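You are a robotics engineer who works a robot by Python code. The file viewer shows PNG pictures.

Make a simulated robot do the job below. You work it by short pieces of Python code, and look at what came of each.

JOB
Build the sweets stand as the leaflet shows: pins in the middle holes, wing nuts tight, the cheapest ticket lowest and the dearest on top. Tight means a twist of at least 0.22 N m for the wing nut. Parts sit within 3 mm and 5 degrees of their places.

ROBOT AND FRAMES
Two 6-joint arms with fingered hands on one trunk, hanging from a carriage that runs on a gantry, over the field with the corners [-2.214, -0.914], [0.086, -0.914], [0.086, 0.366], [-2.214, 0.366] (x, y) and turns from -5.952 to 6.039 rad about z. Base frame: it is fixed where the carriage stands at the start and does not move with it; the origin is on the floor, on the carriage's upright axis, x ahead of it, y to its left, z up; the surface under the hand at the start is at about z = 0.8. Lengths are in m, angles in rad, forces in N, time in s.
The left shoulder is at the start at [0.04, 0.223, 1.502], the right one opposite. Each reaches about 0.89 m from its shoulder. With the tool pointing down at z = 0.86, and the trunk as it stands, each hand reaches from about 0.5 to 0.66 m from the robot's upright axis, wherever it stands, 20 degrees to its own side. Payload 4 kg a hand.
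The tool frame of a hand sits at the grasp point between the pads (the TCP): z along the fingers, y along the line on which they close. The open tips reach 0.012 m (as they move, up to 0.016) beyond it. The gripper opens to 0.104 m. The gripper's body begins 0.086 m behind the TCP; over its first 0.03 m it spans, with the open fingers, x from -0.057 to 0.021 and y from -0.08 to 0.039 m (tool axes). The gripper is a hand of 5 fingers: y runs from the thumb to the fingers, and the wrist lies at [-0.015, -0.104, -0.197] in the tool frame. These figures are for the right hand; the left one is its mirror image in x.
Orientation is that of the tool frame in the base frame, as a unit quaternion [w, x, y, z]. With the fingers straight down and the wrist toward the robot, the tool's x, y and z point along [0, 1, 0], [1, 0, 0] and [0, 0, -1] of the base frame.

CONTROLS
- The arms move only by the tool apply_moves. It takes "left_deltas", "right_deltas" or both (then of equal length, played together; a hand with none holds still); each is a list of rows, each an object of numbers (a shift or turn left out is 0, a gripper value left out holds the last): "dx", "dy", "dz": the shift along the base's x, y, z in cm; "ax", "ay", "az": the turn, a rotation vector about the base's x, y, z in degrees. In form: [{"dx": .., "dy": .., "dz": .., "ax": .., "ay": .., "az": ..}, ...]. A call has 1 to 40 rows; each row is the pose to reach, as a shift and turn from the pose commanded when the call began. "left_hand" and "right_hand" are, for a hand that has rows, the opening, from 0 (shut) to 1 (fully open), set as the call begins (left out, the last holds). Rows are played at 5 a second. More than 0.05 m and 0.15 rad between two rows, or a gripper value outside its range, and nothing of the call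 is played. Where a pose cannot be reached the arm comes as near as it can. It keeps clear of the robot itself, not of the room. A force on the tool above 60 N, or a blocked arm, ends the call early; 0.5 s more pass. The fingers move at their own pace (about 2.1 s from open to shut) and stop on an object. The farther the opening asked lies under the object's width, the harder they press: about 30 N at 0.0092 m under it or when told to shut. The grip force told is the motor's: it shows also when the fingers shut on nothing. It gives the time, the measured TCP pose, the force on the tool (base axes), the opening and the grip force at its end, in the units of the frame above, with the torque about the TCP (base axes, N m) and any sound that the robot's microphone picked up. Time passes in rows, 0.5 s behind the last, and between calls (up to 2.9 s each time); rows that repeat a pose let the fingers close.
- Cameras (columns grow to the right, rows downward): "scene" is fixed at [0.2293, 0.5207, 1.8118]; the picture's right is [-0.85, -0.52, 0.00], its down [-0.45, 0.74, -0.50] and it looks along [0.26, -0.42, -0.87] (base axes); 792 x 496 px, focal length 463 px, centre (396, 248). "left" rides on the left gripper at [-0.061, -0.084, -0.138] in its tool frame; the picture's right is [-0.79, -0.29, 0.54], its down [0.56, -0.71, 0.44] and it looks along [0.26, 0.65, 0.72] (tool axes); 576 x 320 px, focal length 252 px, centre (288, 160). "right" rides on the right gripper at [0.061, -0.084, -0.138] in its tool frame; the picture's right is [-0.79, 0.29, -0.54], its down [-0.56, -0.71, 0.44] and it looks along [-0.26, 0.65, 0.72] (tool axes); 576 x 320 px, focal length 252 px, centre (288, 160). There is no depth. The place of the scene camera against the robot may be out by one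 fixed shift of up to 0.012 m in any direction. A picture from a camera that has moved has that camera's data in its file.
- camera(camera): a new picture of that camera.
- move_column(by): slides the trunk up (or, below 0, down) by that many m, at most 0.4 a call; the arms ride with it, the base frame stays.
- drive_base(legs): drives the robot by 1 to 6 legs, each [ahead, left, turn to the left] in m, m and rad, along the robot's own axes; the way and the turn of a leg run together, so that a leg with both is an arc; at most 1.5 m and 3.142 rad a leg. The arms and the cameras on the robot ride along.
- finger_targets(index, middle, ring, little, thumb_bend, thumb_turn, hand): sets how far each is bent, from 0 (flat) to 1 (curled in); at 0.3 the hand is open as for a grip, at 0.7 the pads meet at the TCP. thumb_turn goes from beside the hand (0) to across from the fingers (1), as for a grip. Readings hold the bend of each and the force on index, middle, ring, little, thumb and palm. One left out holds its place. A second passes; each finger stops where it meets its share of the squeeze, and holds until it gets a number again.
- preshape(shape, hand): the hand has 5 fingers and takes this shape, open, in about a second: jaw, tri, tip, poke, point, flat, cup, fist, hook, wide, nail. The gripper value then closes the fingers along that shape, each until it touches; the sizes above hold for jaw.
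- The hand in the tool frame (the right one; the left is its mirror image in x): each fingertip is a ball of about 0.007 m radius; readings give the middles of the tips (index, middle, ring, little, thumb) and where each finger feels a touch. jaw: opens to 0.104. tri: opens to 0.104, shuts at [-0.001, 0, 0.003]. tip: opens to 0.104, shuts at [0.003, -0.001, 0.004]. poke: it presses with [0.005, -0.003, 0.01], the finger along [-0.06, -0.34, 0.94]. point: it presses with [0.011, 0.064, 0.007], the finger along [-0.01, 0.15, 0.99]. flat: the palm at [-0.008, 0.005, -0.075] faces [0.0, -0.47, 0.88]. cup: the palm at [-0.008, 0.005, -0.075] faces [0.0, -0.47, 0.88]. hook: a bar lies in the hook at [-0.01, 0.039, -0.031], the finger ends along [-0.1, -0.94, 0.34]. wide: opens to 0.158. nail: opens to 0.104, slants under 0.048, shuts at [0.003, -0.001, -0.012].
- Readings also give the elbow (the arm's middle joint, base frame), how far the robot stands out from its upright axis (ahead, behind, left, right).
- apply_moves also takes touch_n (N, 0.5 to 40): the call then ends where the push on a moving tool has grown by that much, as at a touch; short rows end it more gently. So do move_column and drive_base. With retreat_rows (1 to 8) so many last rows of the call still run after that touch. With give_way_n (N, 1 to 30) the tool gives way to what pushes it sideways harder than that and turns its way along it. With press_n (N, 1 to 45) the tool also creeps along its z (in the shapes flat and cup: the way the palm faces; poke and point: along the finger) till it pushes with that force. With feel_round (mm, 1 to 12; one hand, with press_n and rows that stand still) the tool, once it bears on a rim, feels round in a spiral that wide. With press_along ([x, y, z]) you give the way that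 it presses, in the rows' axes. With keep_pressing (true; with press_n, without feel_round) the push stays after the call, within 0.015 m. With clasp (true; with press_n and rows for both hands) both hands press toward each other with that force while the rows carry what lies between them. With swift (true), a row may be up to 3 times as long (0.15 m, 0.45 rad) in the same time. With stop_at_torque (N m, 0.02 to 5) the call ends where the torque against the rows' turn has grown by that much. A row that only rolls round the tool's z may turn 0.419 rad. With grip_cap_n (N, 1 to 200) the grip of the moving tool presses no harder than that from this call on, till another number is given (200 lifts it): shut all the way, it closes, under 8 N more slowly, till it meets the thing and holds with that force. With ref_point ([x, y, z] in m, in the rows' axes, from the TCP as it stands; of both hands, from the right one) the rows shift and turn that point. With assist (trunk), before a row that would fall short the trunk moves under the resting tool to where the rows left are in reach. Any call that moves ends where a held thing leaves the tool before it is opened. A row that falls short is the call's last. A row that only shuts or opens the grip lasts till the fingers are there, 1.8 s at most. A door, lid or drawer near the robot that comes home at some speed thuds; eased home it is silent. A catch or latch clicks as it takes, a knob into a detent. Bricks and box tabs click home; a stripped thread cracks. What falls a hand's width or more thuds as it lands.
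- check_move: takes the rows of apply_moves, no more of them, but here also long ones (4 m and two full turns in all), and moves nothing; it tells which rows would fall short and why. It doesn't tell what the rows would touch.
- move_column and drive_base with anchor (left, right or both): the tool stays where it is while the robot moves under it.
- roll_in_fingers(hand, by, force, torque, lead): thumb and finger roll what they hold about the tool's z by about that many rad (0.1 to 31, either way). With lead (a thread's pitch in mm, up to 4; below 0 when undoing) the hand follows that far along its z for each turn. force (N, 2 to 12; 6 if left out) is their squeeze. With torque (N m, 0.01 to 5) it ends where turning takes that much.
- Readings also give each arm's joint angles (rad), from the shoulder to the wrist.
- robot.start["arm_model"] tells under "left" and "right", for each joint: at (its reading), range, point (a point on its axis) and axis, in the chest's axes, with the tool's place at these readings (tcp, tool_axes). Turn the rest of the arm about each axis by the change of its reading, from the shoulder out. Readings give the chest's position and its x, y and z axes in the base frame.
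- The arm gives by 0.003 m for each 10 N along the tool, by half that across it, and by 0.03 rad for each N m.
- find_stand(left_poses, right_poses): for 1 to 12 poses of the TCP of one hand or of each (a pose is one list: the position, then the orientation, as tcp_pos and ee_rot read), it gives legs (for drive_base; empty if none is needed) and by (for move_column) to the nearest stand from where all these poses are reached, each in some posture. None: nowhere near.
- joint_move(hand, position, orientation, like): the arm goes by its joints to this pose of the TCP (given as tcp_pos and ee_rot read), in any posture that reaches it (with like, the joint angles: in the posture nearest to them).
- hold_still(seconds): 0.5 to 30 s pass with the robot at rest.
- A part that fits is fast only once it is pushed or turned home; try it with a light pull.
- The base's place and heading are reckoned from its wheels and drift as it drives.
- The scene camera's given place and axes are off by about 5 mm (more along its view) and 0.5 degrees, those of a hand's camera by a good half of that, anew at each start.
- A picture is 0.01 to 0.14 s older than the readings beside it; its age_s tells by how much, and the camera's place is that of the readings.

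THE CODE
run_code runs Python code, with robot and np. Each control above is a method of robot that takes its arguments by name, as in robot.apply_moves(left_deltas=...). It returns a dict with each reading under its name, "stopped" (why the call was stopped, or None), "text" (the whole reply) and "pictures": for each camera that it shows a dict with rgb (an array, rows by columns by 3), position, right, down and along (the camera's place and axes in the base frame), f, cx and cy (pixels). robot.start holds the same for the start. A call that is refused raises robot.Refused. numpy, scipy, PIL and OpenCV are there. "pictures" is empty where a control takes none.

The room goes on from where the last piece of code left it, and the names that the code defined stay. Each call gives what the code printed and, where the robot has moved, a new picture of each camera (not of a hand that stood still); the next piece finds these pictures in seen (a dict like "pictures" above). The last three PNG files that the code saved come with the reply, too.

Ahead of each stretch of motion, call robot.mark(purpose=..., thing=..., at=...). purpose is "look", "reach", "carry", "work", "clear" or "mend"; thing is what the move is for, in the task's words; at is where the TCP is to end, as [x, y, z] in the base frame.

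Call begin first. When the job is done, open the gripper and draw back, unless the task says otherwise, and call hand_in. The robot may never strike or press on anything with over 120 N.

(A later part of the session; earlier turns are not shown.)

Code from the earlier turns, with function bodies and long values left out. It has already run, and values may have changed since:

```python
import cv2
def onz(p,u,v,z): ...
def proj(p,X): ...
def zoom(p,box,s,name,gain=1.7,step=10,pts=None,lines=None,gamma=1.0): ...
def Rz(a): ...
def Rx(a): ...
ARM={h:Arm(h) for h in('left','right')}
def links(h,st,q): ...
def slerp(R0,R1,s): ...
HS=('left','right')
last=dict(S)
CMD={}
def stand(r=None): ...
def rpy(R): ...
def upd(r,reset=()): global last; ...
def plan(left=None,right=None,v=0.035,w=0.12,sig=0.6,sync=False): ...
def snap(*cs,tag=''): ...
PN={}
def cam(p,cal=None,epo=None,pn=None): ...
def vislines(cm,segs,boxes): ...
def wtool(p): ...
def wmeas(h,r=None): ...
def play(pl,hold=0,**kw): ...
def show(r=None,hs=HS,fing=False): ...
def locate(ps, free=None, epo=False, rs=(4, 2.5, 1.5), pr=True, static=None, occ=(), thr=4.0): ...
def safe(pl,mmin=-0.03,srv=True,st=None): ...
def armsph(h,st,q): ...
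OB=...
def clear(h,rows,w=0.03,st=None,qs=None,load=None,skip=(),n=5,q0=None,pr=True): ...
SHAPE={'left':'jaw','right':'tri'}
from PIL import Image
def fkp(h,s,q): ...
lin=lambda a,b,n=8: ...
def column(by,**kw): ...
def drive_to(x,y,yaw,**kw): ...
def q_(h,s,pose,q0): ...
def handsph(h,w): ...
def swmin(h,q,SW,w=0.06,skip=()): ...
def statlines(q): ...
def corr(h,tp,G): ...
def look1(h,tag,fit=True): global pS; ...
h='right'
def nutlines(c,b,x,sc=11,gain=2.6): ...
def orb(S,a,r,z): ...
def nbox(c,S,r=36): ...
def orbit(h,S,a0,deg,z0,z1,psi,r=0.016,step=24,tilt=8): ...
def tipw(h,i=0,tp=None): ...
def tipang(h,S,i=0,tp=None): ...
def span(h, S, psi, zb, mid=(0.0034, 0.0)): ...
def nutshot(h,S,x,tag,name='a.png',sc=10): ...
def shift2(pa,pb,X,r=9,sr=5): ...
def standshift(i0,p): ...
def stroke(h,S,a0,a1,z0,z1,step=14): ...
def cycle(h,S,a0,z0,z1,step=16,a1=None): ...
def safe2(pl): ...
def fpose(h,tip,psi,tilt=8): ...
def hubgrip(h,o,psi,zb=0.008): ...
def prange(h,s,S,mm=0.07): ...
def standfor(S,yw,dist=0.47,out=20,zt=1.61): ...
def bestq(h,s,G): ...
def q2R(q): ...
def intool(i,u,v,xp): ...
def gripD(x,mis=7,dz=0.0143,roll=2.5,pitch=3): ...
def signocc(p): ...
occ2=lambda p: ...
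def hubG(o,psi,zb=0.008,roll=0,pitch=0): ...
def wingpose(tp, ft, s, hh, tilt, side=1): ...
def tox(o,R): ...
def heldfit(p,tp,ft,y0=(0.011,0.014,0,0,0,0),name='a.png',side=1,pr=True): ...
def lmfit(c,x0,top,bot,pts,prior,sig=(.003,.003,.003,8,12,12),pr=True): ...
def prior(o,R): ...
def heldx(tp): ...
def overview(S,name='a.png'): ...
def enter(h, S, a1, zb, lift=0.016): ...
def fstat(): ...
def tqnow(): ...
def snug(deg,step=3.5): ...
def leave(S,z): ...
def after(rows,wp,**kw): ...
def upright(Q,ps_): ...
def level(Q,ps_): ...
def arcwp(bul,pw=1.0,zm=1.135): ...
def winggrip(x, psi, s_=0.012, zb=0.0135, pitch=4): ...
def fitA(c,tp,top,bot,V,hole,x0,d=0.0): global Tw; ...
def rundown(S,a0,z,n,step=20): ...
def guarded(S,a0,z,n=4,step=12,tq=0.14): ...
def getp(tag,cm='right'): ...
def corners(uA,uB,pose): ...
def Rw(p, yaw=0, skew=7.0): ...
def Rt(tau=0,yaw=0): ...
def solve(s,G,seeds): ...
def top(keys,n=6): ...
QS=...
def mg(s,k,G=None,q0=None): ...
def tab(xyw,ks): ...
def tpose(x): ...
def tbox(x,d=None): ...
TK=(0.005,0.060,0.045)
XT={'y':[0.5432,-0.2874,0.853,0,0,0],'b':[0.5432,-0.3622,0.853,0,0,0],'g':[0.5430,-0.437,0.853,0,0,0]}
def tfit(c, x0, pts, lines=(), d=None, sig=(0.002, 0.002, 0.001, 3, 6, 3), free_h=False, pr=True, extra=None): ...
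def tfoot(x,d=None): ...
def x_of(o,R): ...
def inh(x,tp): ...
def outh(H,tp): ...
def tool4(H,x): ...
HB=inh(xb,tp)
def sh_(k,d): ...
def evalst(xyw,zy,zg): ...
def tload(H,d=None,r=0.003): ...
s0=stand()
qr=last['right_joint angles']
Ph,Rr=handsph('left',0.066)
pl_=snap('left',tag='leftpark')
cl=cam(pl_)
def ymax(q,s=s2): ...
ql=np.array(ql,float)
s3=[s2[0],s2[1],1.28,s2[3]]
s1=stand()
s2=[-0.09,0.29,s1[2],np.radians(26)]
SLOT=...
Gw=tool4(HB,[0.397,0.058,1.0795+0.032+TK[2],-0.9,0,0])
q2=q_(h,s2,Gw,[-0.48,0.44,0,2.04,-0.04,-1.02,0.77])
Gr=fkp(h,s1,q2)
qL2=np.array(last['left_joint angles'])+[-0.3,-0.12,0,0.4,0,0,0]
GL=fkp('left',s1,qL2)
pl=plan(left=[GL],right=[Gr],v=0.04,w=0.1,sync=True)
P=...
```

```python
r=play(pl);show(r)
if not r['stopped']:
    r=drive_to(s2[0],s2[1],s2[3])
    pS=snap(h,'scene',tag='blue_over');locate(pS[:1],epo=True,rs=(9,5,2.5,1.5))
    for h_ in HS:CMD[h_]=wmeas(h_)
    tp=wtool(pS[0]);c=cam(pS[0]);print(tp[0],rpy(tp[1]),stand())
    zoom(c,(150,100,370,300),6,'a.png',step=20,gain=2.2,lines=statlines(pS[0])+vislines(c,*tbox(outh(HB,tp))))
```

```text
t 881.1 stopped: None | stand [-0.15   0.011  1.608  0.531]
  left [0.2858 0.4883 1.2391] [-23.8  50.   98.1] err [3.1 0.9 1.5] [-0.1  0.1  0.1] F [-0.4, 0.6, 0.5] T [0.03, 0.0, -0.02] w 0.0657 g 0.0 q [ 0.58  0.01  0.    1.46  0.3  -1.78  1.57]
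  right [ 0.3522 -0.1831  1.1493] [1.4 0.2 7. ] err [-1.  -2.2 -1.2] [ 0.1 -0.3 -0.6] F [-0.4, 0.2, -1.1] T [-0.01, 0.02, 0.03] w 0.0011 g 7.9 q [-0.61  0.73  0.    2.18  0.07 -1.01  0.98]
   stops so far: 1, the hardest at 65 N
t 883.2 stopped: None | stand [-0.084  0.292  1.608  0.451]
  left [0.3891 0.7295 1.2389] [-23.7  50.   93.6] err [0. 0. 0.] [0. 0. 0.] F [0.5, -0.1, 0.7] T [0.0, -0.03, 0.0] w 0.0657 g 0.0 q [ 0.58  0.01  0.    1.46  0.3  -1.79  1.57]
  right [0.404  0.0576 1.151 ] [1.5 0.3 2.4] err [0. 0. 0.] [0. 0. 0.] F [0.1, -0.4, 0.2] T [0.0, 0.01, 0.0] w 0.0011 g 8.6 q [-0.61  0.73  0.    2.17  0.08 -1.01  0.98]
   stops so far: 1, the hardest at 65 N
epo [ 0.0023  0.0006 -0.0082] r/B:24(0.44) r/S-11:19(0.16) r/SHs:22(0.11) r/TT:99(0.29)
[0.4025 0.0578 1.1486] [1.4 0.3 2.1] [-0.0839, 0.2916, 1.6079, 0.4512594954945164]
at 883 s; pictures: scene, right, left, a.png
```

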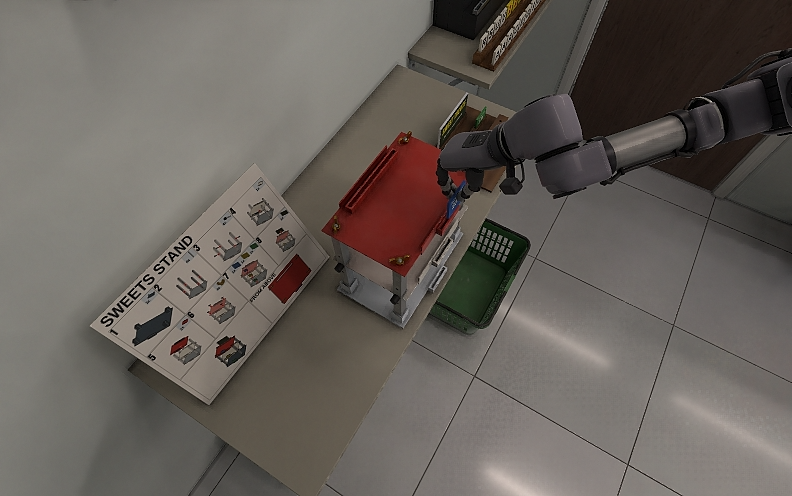

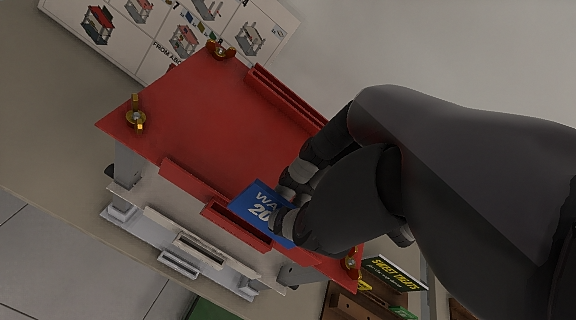

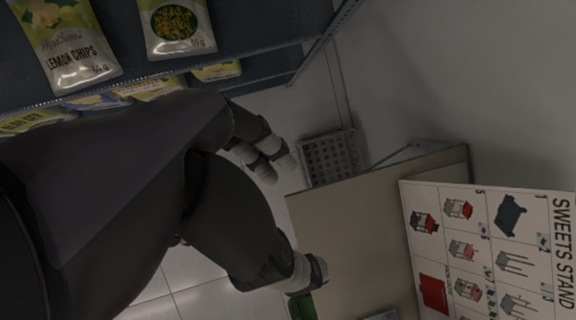

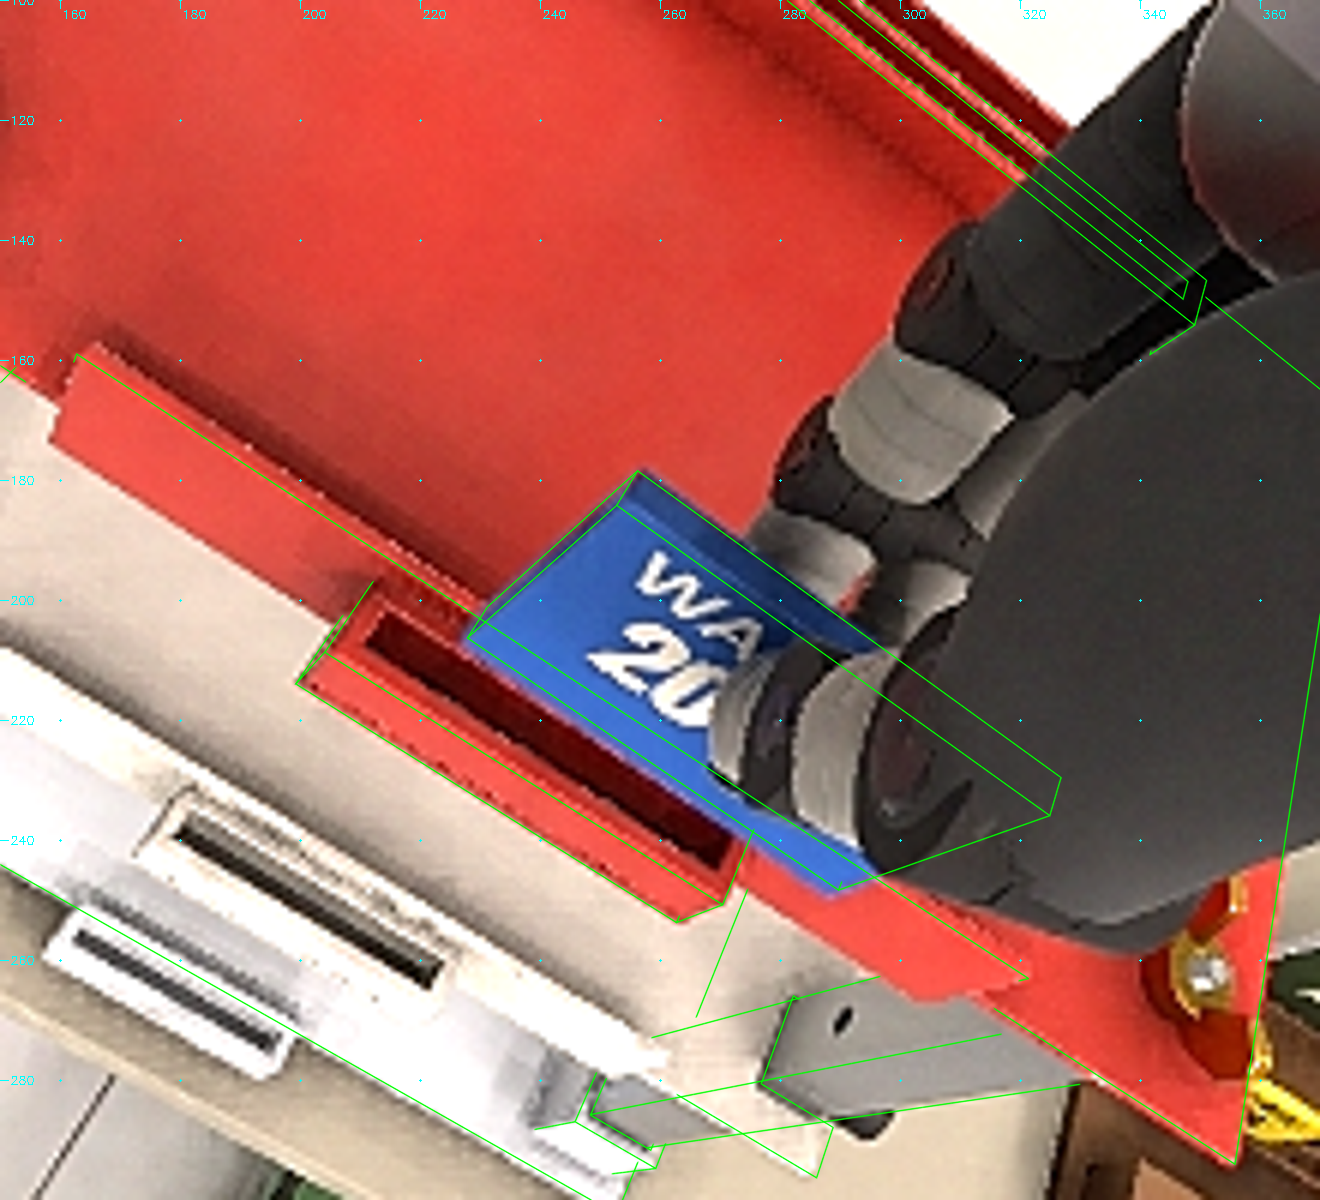

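```python
U4=[(210.6,206.6),(214.6,201.3),(272.5,239.2),(269.4,245.0)]
Q4=np.array([onz(c,*u,1.0795) for u in U4]);print(Q4,Q4.mean(0),np.degrees(np.arctan2(-((Q4[0]+Q4[1])-(Q4[2]+Q4[3]))[0],((Q4[0]+Q4[1])-(Q4[2]+Q4[3]))[1])),np.linalg.norm(Q4[0]-Q4[1]),np.linalg.norm(Q4[0]-Q4[3]))
ptsb=[((1,1,0),(256.5,178.2)),((-1,1,0),(252.4,184.3)),((-1,1,1),(226.9,207.3)),((-1,-1,1),(289,249.8))]
lnb=[((1,1,0),(1,-1,0),[(274,190.2),(295,207.2)]),((-1,-1,1),(-1,-1,0),[(297,246.2)])]
xb=tfit(c,outh(HB,tp),ptsb,lnb,sig=(.001,.001,.0007,3,6,3));print(tfoot(xb))
def slotl(S_,yaw=-0.9,d=(0.0062,0.062)):
    P=[S_+Rz(yaw)@[i*d[0]/2,j*d[1]/2,0] for i,j in((-1,-1),(-1,1),(1,1),(1,-1))];return [(P[k],P[(k+1)%4]) for k in range(4)]
zoom(c,(195,170,305,260),12,'a.png',step=10,gain=2.2,lines=slotl(Q4.mean(0))+vislines(c,*tbox(xb)))
cs=cam(pS[1]);u=proj(cs,tfoot(xb));zoom(cs,(u[0]-35,u[1]-30,u[0]+25,u[1]+40),14,'b.png',step=10,gain=2.2,lines=slotl(Q4.mean(0))+vislines(cs,*tbox(xb)))
```

```text
[[0.4069 0.0948 1.0795]
 [0.4128 0.0944 1.0795]
 [0.4116 0.0316 1.0795]
 [0.4053 0.0323 1.0795]] [0.4092 0.0633 1.0795] -1.3009559788957896 0.005954385295205347 0.06255509421744919
[ 0.4025  0.0564  1.1545 -2.158   1.41    0.3362] +- [0.0004 0.0002 0.0006 0.3587 0.4164 0.3113] h 0.0450 cost 5.7 [-0.6  0.1  1.2 -1.   0.1 -0.3 -0.3 -0.6  2.4 -1.4  0.8  0.   0.1 -0.  -0.   0.3  0.1  0. ]
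[0.4014 0.0567 1.1096]
at 883 s; pictures: a.png, b.png
```

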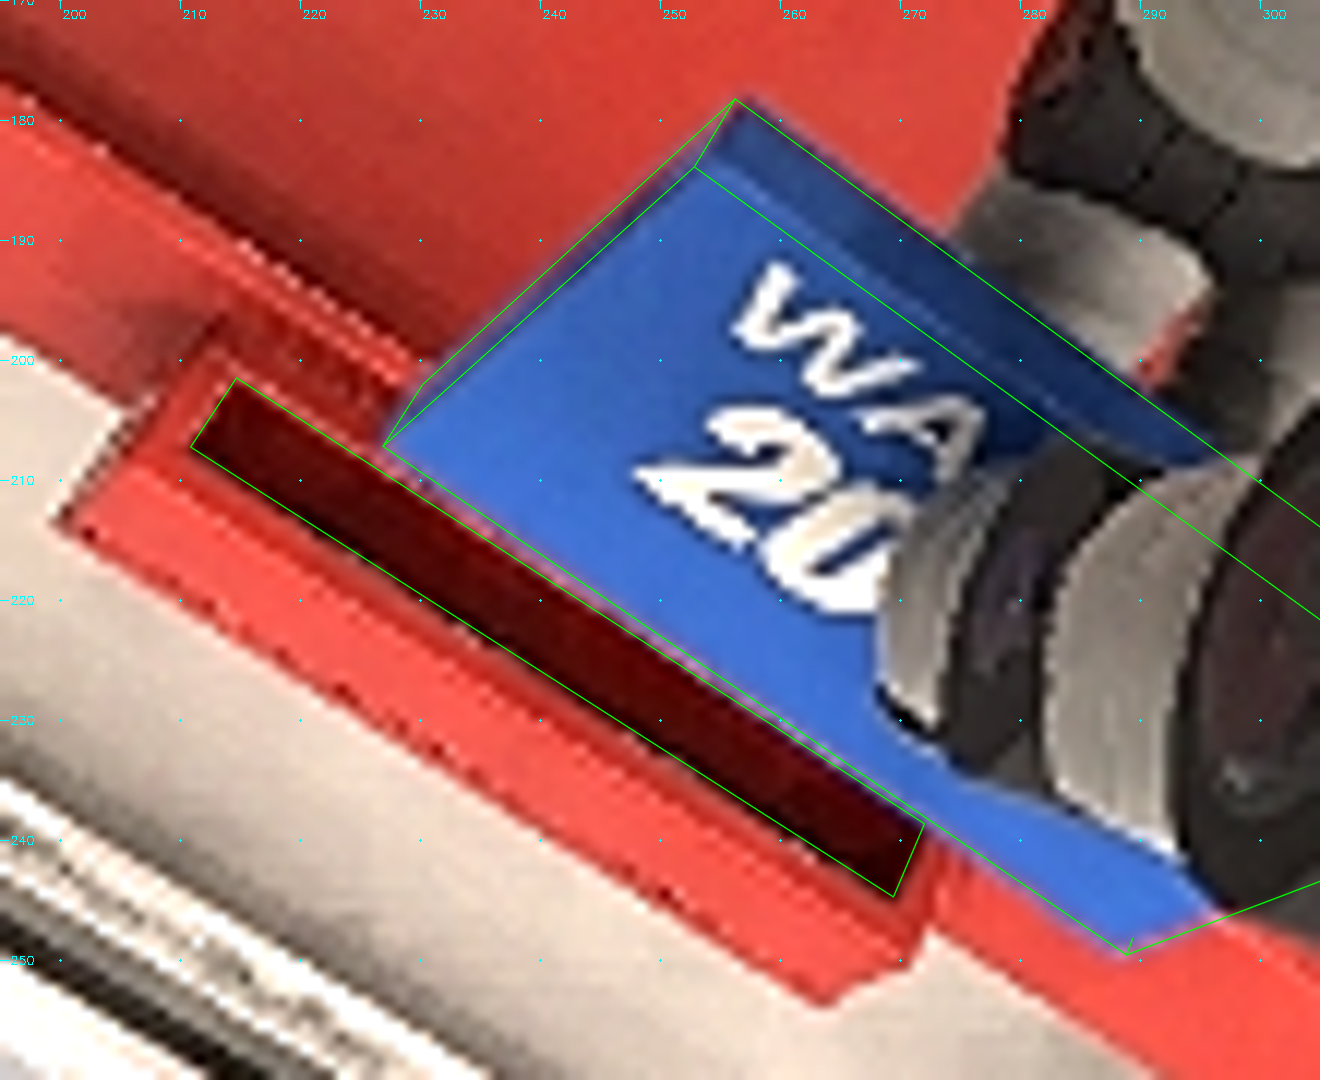

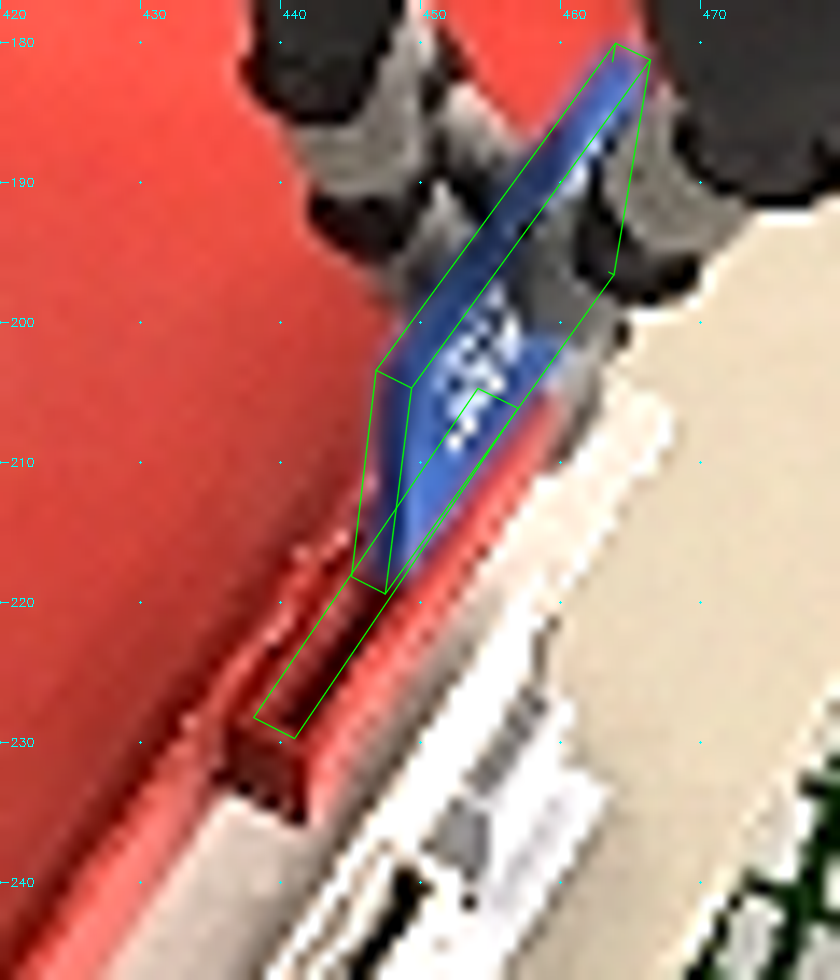

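```python
HB=inh(xb,tp);SLOT['top']=Q4.mean(0)
G=tool4(HB,[*(SLOT['top']+[0,0,0.0035+TK[2]]),-1.1,0,0]);Gc=corr(h,tp,G);print(G[0],rpy(G[1]))
pl=plan(right=[(Gc[0]+[-0.0005,0,0.012],Gc[1],0.008),(Gc[0],Gc[1],0.005)],sig=0.5);safe(pl)
r=play(pl);show(r,hs=[h],fing=True)
tp=look1(h,'blue_at');c=cam(pS[0]);xb=outh(HB,tp);print(tfoot(xb),xb[3:],PN.get(pS[0]['i']))
Image.fromarray(np.hstack([zoom(c,(210,170,305,262),8,None,step=10,gain=2.2),zoom(c,(210,170,305,262),8,None,step=10,gain=2.2,lines=slotl(SLOT['top'],-1.2)+vislines(c,*tbox(xb)))])).save('a.png')
```

```text
[0.4092 0.0646 1.122 ] [ 1.  -1.1  3.2]
  right 7 rows m 0.34 |q6| 0.99 dq 0.05 end [-0.52  0.57  0.    2.08  0.03 -0.99  0.83]
t 884.9 stopped: None | stand [-0.084  0.292  1.608  0.451]
  right [0.409  0.0621 1.1227] [ 0.9 -1.3  3.3] err [-1.  -2.2 -1.8] [-0.1 -0.2  0.1] F [0.5, 0.1, 0.0] T [0.01, -0.01, 0.01] w 0.0011 g 8.1 q [-0.55  0.59  0.    2.09  0.03 -0.96  0.84]
    ff [4.5, 3.3, 0.1, 0.0, 7.7, 0.0] tips [[0.0055, 0.0068, 0.0036], [-0.0109, 0.0058, 0.0039], [-0.0263, -0.0041, -0.066], [-0.0426, -0.0072, -0.0699], [0.0007, -0.0082, 0.0028]]
   stops so far: 1, the hardest at 65 N
[0.409  0.0632 1.0835] [-0.9078 -0.2111  0.0233] [0.0001 0.0013 0.     0.0012 0.0009 0.0003]
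at 885 s; pictures: scene, right, a.png
```

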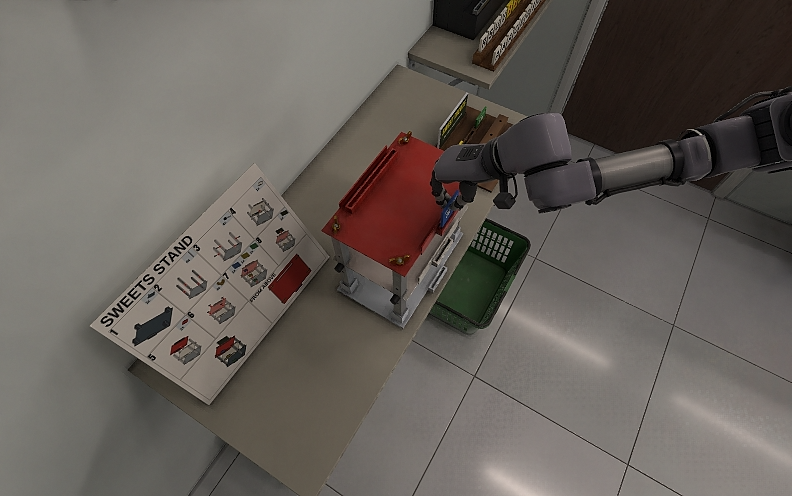

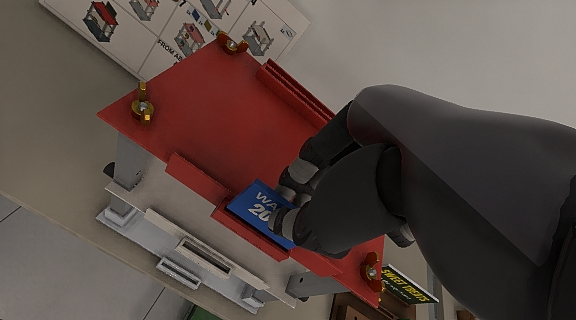

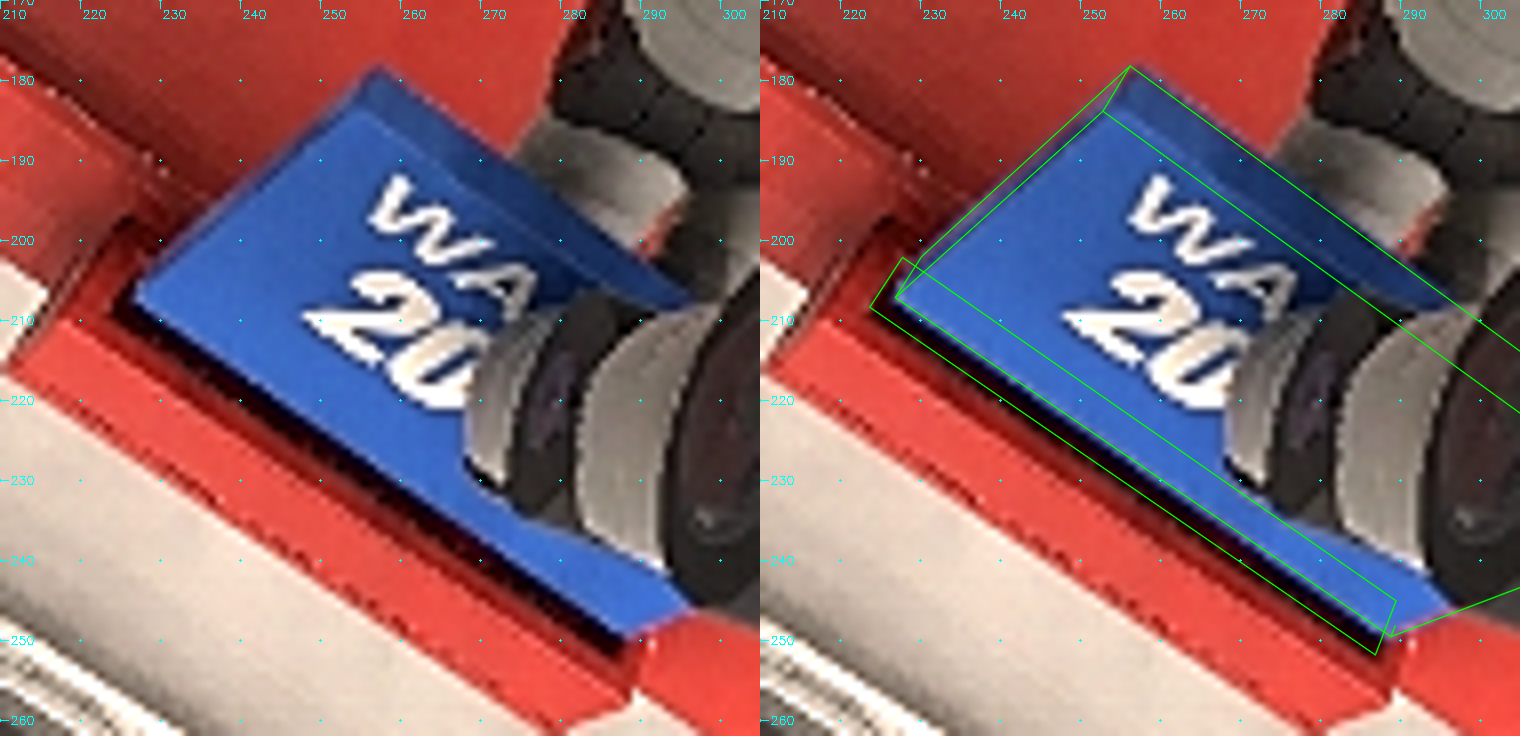

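```python
def sink(depth,step=0.002,tn=2.5,side=(0,0)):
    p0,R0=CMD[h];z0=wmeas(h)[0][2];n=int(np.ceil(depth/step))
    rows=[(p0+[side[0]*min(1,k/1.5),side[1]*min(1,k/1.5),-depth*k/n],R0) for k in range(1,n+1)]
    r=play({h:rows},touch_n=tn);print('sank %.1f mm'%((z0-wmeas(h)[0][2])*1000));show(r,hs=[h],fing=True);return r
r=sink(0.020)
tp=look1(h,'blue_in');c=cam(pS[0]);xb=outh(HB,tp);print(tfoot(xb),xb[3:])
Image.fromarray(np.hstack([zoom(c,(210,170,305,262),8,None,step=10,gain=2.2),zoom(c,(210,170,305,262),8,None,step=10,gain=2.2,lines=slotl(SLOT['top'],-1.2)+vislines(c,*tbox(xb)))])).save('a.png')
```

```text
sank 8.6 mm
t 886.7 stopped: stopped in row 6 (right hand): the force on the tool changed by as much as was asked; the commanded pose now lies on the row's line, as far along as the tool got | stand [-0.084  0.292  1.608  0.451]
  right [0.409  0.0636 1.1141] [ 1.1 -1.2  3.3] err [0. 0. 0.] [0. 0. 0.] F [0.0, -0.2, -0.5] T [-0.03, 0.02, 0.01] w 0.0007 g 8.1 q [-0.53  0.57  0.    2.06  0.02 -0.94  0.82]
    ff [4.1, 3.4, 0.0, 0.0, 7.4, 0.0] tips [[0.0055, 0.0068, 0.0036], [-0.0109, 0.0058, 0.0039], [-0.0263, -0.0041, -0.066], [-0.0426, -0.0072, -0.0699], [-0.0003, -0.009, 0.0028]]
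   stops so far: 1, the hardest at 65 N | stopped in row 6 (right hand): the force on the tool changed by as much as was asked; the commanded pose now lies on the row's line, as far along as the tool got
[0.4096 0.0629 1.0744] [-0.9767 -0.1335  0.028 ]
at 887 s; pictures: scene, right, a.png
```

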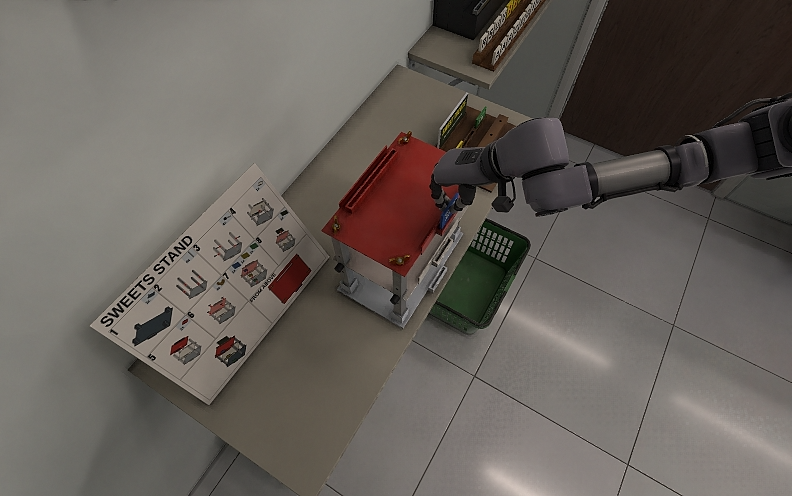

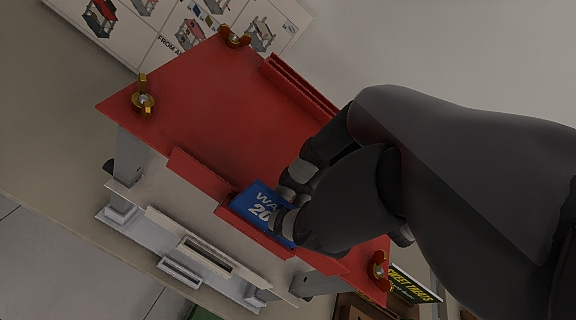

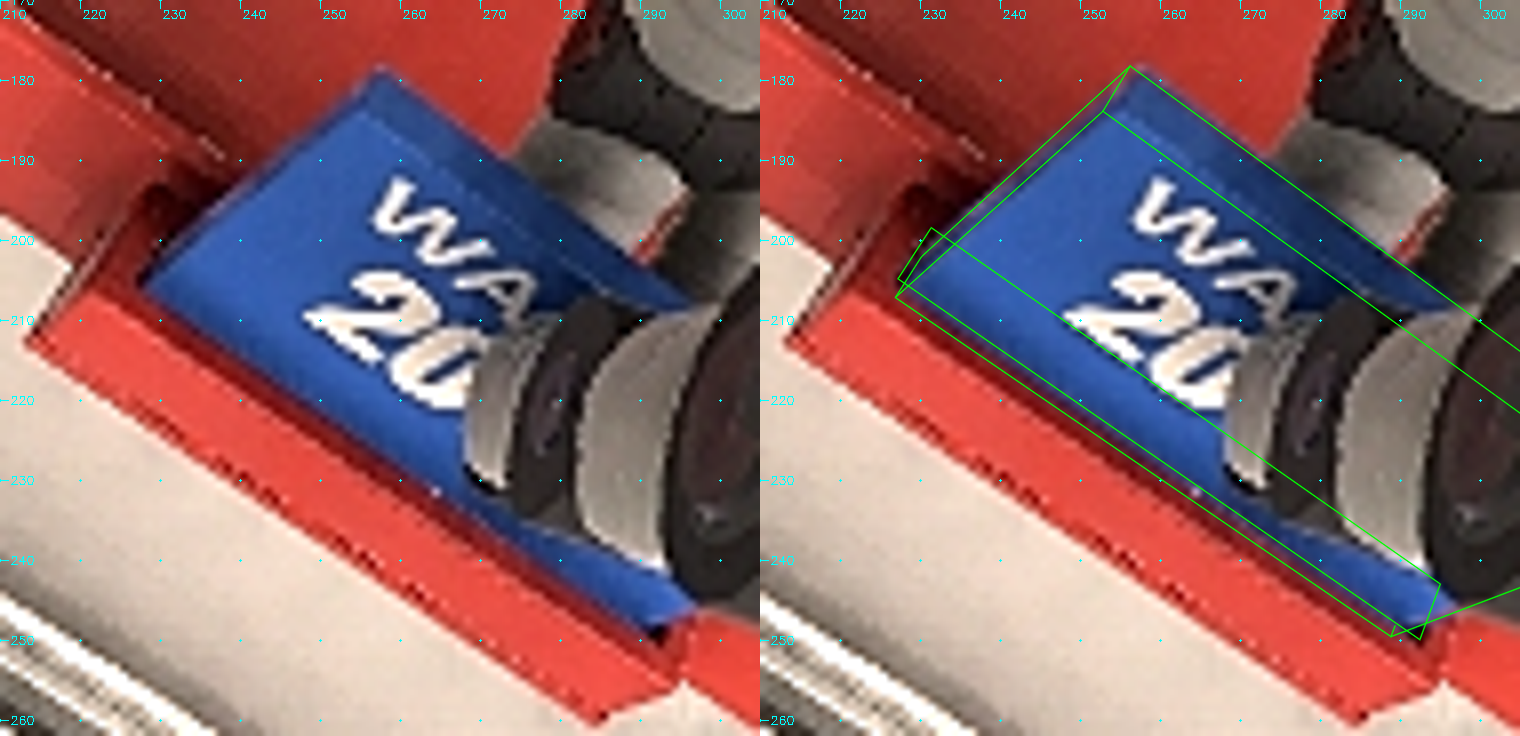

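```python
r=sink(0.011,tn=3.5)
tp=look1(h,'blue_in2');c=cam(pS[0]);xb=outh(HB,tp);print(tfoot(xb),xb[3:])
Image.fromarray(np.hstack([zoom(c,(210,170,305,262),8,None,step=10,gain=2.2),zoom(c,(210,170,305,262),8,None,step=10,gain=2.2,lines=slotl(SLOT['top'],-1.2)+vislines(c,*tbox(xb)))])).save('a.png')
```

```text
sank 8.7 mm
t 888.1 stopped: None | stand [-0.084  0.292  1.608  0.451]
  right [0.4107 0.0633 1.1054] [ 0.9 -1.3  3.3] err [ 1.7 -0.3  2.3] [-0.2 -0.2 -0. ] F [0.2, -0.8, 1.1] T [-0.02, 0.05, 0.03] w 0.0008 g 8.4 q [-0.52  0.54  0.    2.03  0.01 -0.93  0.8 ]
    ff [3.9, 3.6, 0.0, 0.0, 7.8, 0.0] tips [[0.0055, 0.0068, 0.0036], [-0.0109, 0.0058, 0.0039], [-0.0263, -0.0041, -0.066], [-0.0426, -0.0072, -0.0699], [-0.0003, -0.009, 0.0028]]
   stops so far: 1, the hardest at 65 N
[0.4098 0.0639 1.0655] [-0.9166 -0.1929  0.0241]
at 888 s; pictures: scene, right, a.png
```

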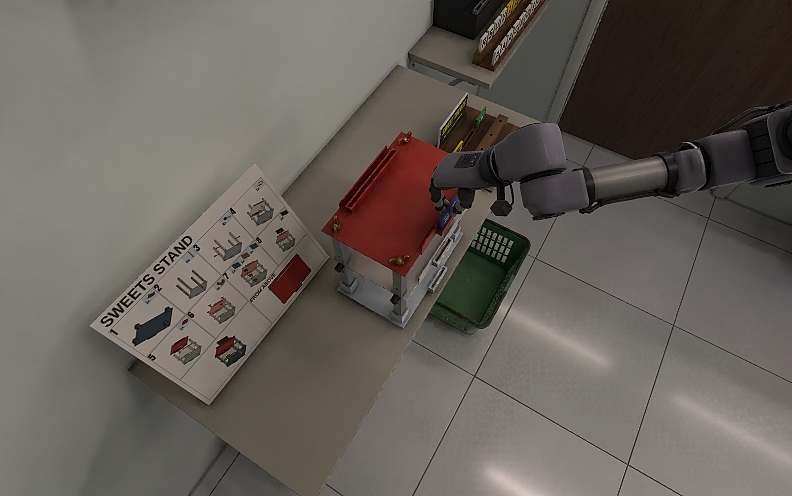

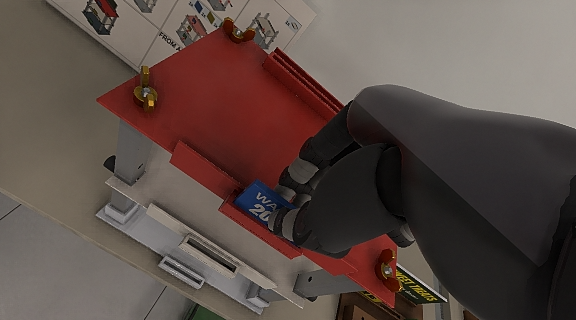

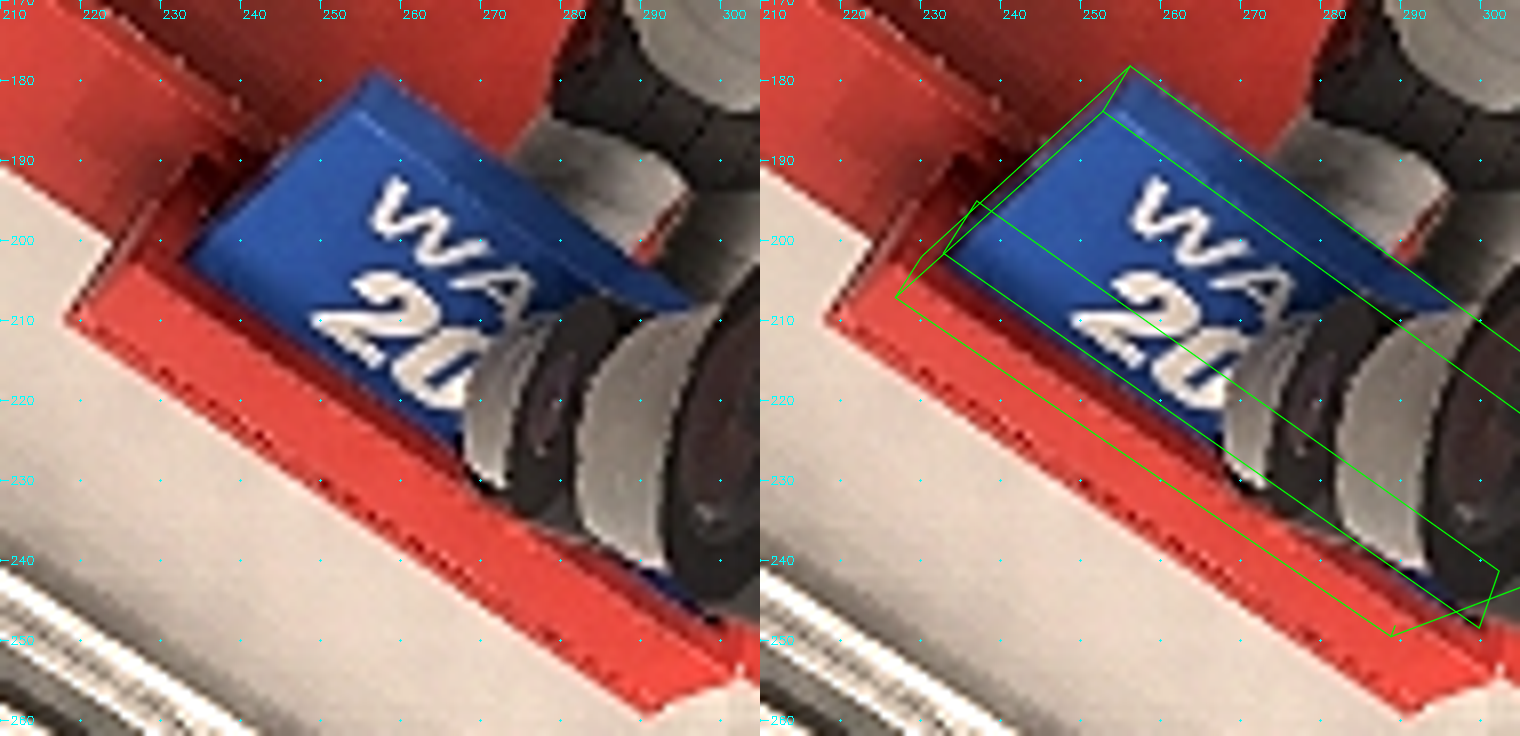

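```python
p0,R0=CMD[h];p0=wmeas(h)[0]*[0,0,1]+p0*[1,1,0]
OB['tkB']=(np.array([0.4092,0.0633,1.089]),np.array([.0025,.03,.0225]),Rz(-1.2))
rows=[CMD[h]]*2+[(p0+[0,0,0.002],R0),(p0+[0,0,0.009],R0)]
up=(np.array([0.412,0.045,1.16]),Rt(5,-6))
pl=after(rows,[(p0+[0,0,0.03],R0,0.018),(up[0],up[1],0.025)],sig=0.5);safe(pl);clear(h,pl[h][3:],0.026,n=3);clear(h,pl[h][-1:],0.104,n=3)
robot.mark(purpose='clear',thing='ticket WAFERS 20',at=[float(x) for x in up[0]])
r=play(pl,right_hand=0.25);show(r,hs=[h])
if not r['stopped']:
    robot.mark(purpose='reach',thing='ticket TOFFEES 10',at=[0.539,-0.2874,0.845])
    r=upd(robot.preshape(shape='tip',hand=h));SHAPE[h]='tip';show(r,hs=[h],fing=True)
    tp=look1(h,'blue_done');c=cam(pS[0]);standshift(372,pS[1])
    zoom(c,(160,160,300,270),9,'a.png',step=10,gain=2.2,lines=slotl(SLOT['top'],-1.2)+vislines(c,*tbox([*SLOT['top'][:2],1.066+TK[2],-1.2,0,0])))
```

```text
right 8 rows m 0.35 |q6| 0.93 dq 0.11 end [-0.58  0.64  0.    2.16 -0.11 -1.08  1.09]
  clear right tkB-hand24 10mm@0; redTl-hand0 20mm@0; redTh-hand24 26mm@0
  clear right tkB-hand24 59mm@0; redTh-hand24 78mm@0; redTl-hand24 82mm@0
t 891.4 stopped: None | stand [-0.084  0.292  1.608  0.451]
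  right [0.4122 0.0454 1.1626] [ 0.  -5.  -6.2] err [0.2 0.4 2.6] [ 0.   0.  -0.2] F [0.5, 0.4, 0.2] T [-0.02, -0.01, 0.02] w 0.0255 g 0.0 q [-0.6   0.67  0.    2.18 -0.11 -1.07  1.12]
   stops so far: 1, the hardest at 65 N
t 892.3 stopped: None | stand [-0.084  0.292  1.608  0.451]
  right [0.4123 0.0455 1.1625] [ 0.  -5.  -6.2] err [0.3 0.5 2.5] [ 0.   0.  -0.2] F [-0.2, 0.1, 0.3] T [0.0, 0.01, 0.03] w 0.0963 g 0.1 q [-0.6   0.67  0.    2.18 -0.11 -1.07  1.11]
    ff [0.1, 0.0, 0.0, 0.0, 0.1, 0.0] tips [[0.0106, 0.057, 0.0049], [-0.0101, -0.004, -0.0453], [-0.0258, -0.0069, -0.0555], [-0.0417, -0.0095, -0.0624], [0.0, -0.0587, 0.0021]]
   stops so far: 1, the hardest at 65 N
base NL [-0.2 -0.1]  base FL [ 0.1 -0. ]  base hold [-0.1  0.2]  top NL [ 0.5 -0.8]  top FL [ 0.8 -0.7]  top NR [9.3 4. ]  leaflet [-0.1 -0. ]
at 892 s; pictures: scene, right, a.png
```

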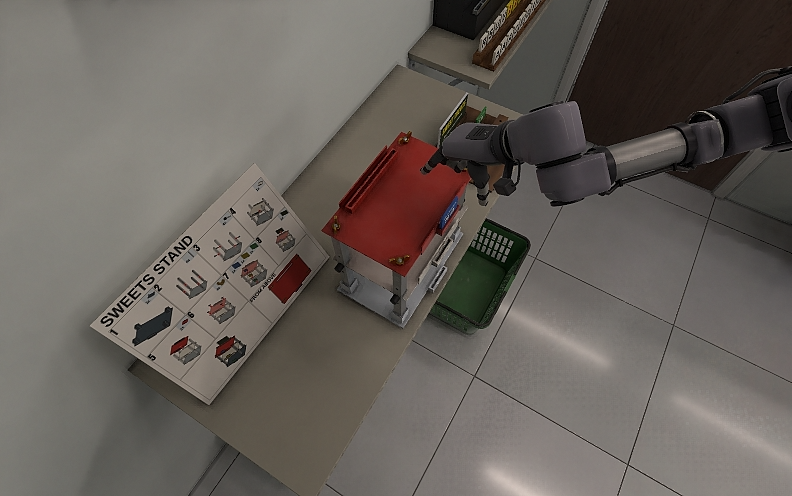

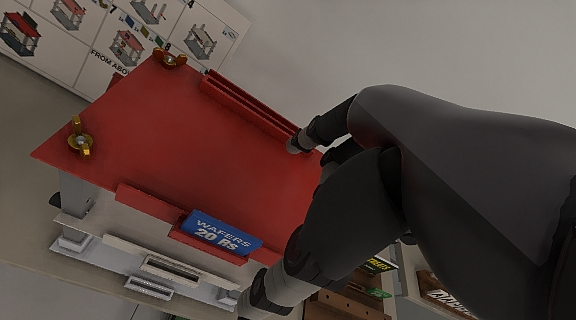

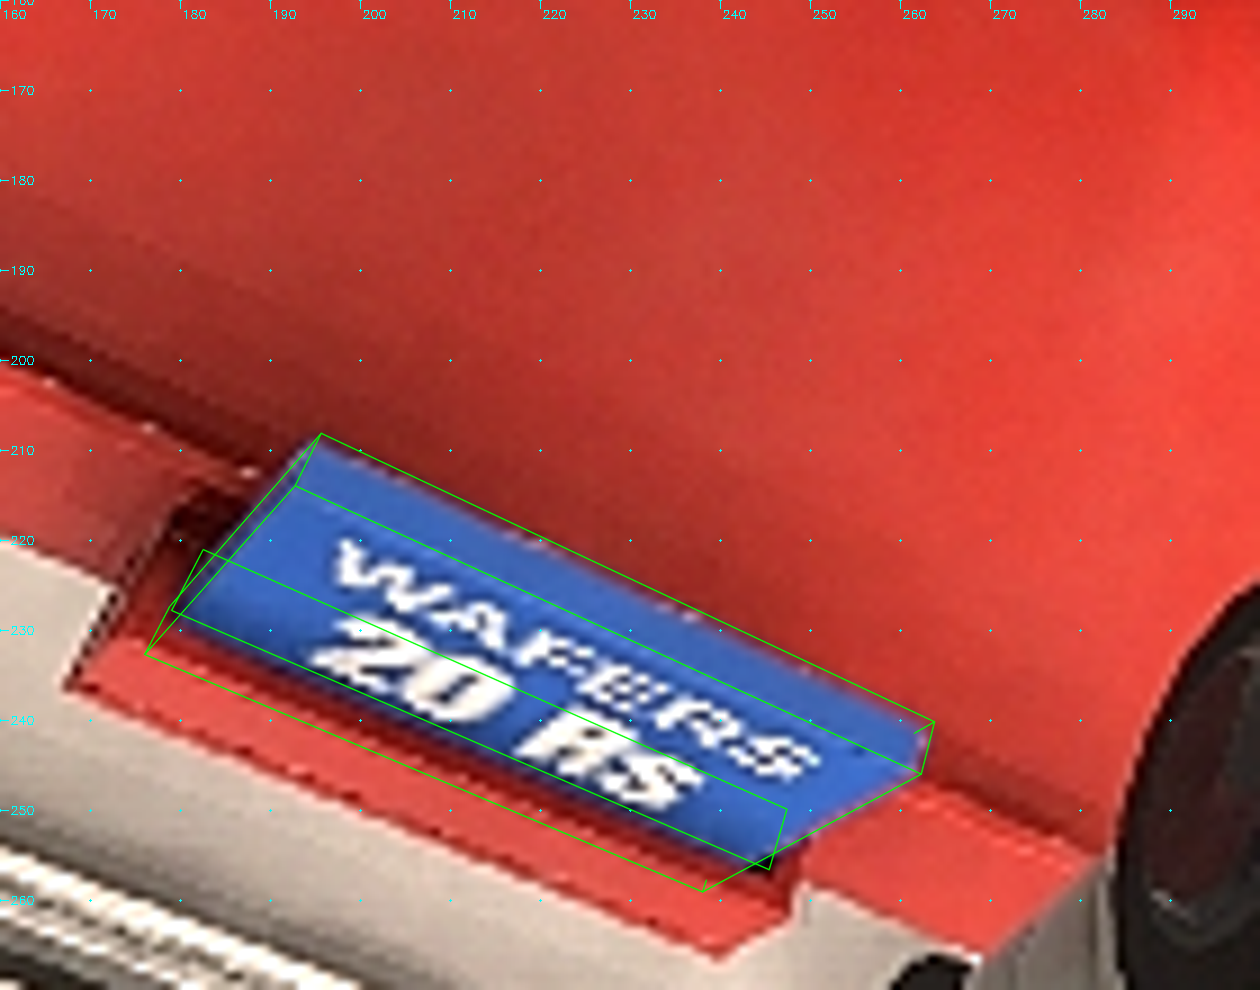

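```python
KN=(np.array([[-0.01,0.025,-0.030],[-0.026,0.025,-0.036],[-0.043,0.025,-0.044]]),np.full(3,0.009))
def both(a,b):return (np.vstack([a[0],b[0]]),np.r_[a[1],b[1]])
PM=np.array([0.0043,0,0.0035])
def edgegrip(x,p=55,below=0.009,deep=0.0008):
    o,R=tpose(x);Rt_=R@Rw(p,0,6.8)@Rx(-0.8);return (o+R@[deep,0,-below]-Rt_@PM,Rt_)
GY=edgegrip(XT['y']);print(GY[0],[GY[0]+GY[1]@np.array(t) for t in([0.0085,0.0355,0.004],[0,-0.0355,0.003])])
for k in ('tickets',):OB.pop(k,None)
OB['tkY']=(np.array([0.5432,-0.2874,0.8305]),np.array([.0025,.03,.0225]),np.eye(3));OB['tkG']=(np.array([0.543,-0.437,0.8305]),np.array([.0025,.03,.0225]),np.eye(3))
OB['tkwall']=(np.array([0.5425,-0.3622,0.816]),np.array([.0065,.11,.008]),np.eye(3))
s0=stand();s1=[s0[0],s0[1],1.35,s0[3]];DZ=s0[2]-1.35
hov=(GY[0]+[-0.008,0,0.045],GY[1]);hi=(hov[0]+[0,0,DZ],hov[1])
qa=np.array(last[h+'_joint angles']);qb=q_(h,s0,hi,QS['yp']);print(np.round(qb,2),ARM[h].margin(qb))
for nm,G_ in(('hov',hov),('grip',GY)):
    q=q_(h,s1,G_,qb);print(nm,np.round(q,2),round(ARM[h].margin(q),2),end='');clear(h,[G_],0.08,st=s1,qs=[q],load=KN)
print(swmin(h,qb,lin(s0,s1,10),0.08),swmin('left',last['left_joint angles'],lin(s0,s1,8),0.07))
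pl=plan(right=[(np.array([0.46,-0.12,1.165]),slerp(CMD[h][1],hi[1],0.5)),hi],v=0.04,w=0.13)
safe(pl);clear(h,pl[h],0.1,load=KN)
```

```text
[ 0.5385 -0.2868  0.8444] [array([ 0.544 , -0.3232,  0.844 ]), array([ 0.5439, -0.2516,  0.844 ])]
[-0.5   1.06  0.    1.37  0.17 -0.95  2.74] 0.2582388080842213
hov [-0.5   1.06  0.    1.37  0.17 -0.95  2.74] 0.26  clear right tkY-hand0 32mm@0; post-1-1-arm21 47mm@0; rack-hand0 50mm@0; sign-hand0 51mm@0; rack-load2 52mm@0
grip [-0.28  0.87  0.    1.15  0.03 -0.87  2.58] 0.42  clear right rack-load2 7mm@0; tkY-hand24 9mm@0; rack-hand19 11mm@0; tkwall-hand0 12mm@0; pinNR-arm21 22mm@0
0.032007395439383475 0.09270796262902696
  right 16 rows m 0.04 |q6| 0.94 dq 0.31 end [-0.5   1.06  0.    1.37  0.17 -0.95  2.74]
right hand would fall short: row 7, 8, 9, 10, 11 (row 7: the arm can't take that pose from this posture; short by 0.028 m and 0.122 rad; another posture of the arm reaches the last pose; with assist the robot looks for a place from which the rows are in reach)
right fingertips at the last pose, as now bent (base frame): [[0.536, -0.345, 1.148], [0.496, -0.283, 1.182], [0.479, -0.277, 1.179], [0.46
Traceback (most recent call last):
  File "code417", line 17, in <module>
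    safe(pl);clear(h,pl[h],0.1,load=KN)
    ~~~~^^^^
  File "code56", line 12, in safe
    if not ok:raise RuntimeError('path not safe')
              ^^^^^^^^^^^^^^^^^^^^^^^^^^^^^^^^^^^
RuntimeError: path not safe
at 895 s; pictures: scene
```

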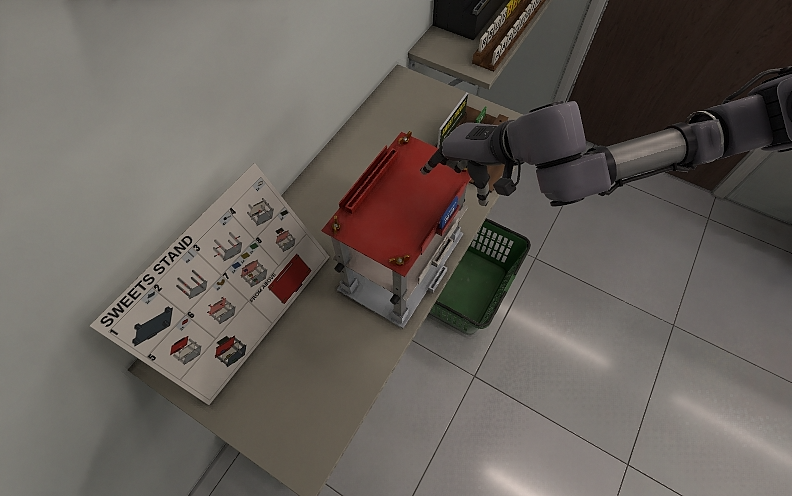

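```python
q=q_(h,s1,GY,qb);L=links(h,s1,q)
for k in ('sh','el','fa','w1','w2','fl','tcp'):print(k,L[k])
def armov(p,name,sc=5,rad=110):
    cs=cam(p);r_=p['r'];Ln=links(h,stand(r_),r_[h+'_joint angles']);u=proj(cs,Ln['w1']);b=(max(0,u[0]-rad),max(0,u[1]-rad*0.7),u[0]+rad,u[1]+rad*0.7);b=[int(round(x)) for x in b]
    im=zoom(cs,b,sc,None,step=0,gain=2.0)
    for k,r0 in(('w1',.047),('w2',.047),('fa',.04)):
        uu=(proj(cs,Ln[k])-b[:2])*sc;d=(Ln[k]-cs['position'])@cs['along'];cv2.circle(im,tuple(np.round(uu).astype(int)),int(r0*cs['f']/d*sc),(0,255,0),1,cv2.LINE_AA);cv2.putText(im,k,tuple(np.round(uu).astype(int)),0,0.5,(0,255,255),1)
    Image.fromarray(im).save(name)
armov(pS[1],'a.png');armov(getp('nr8','scene'),'b.png');armov(getp('nr2','scene'),'c.png')
```

```text
sh [0.0495 0.1089 1.35  ]
el [ 0.1356 -0.1413  1.1279]
fa [ 0.2147 -0.1608  1.0643]
w1 [ 0.3954 -0.1463  0.9584]
w2 [ 0.4244 -0.1786  1.0034]
fl [ 0.4461 -0.2121  0.9656]
tcp [ 0.5385 -0.2868  0.8444]
at 895 s; pictures: a.png, b.png, c.png
```

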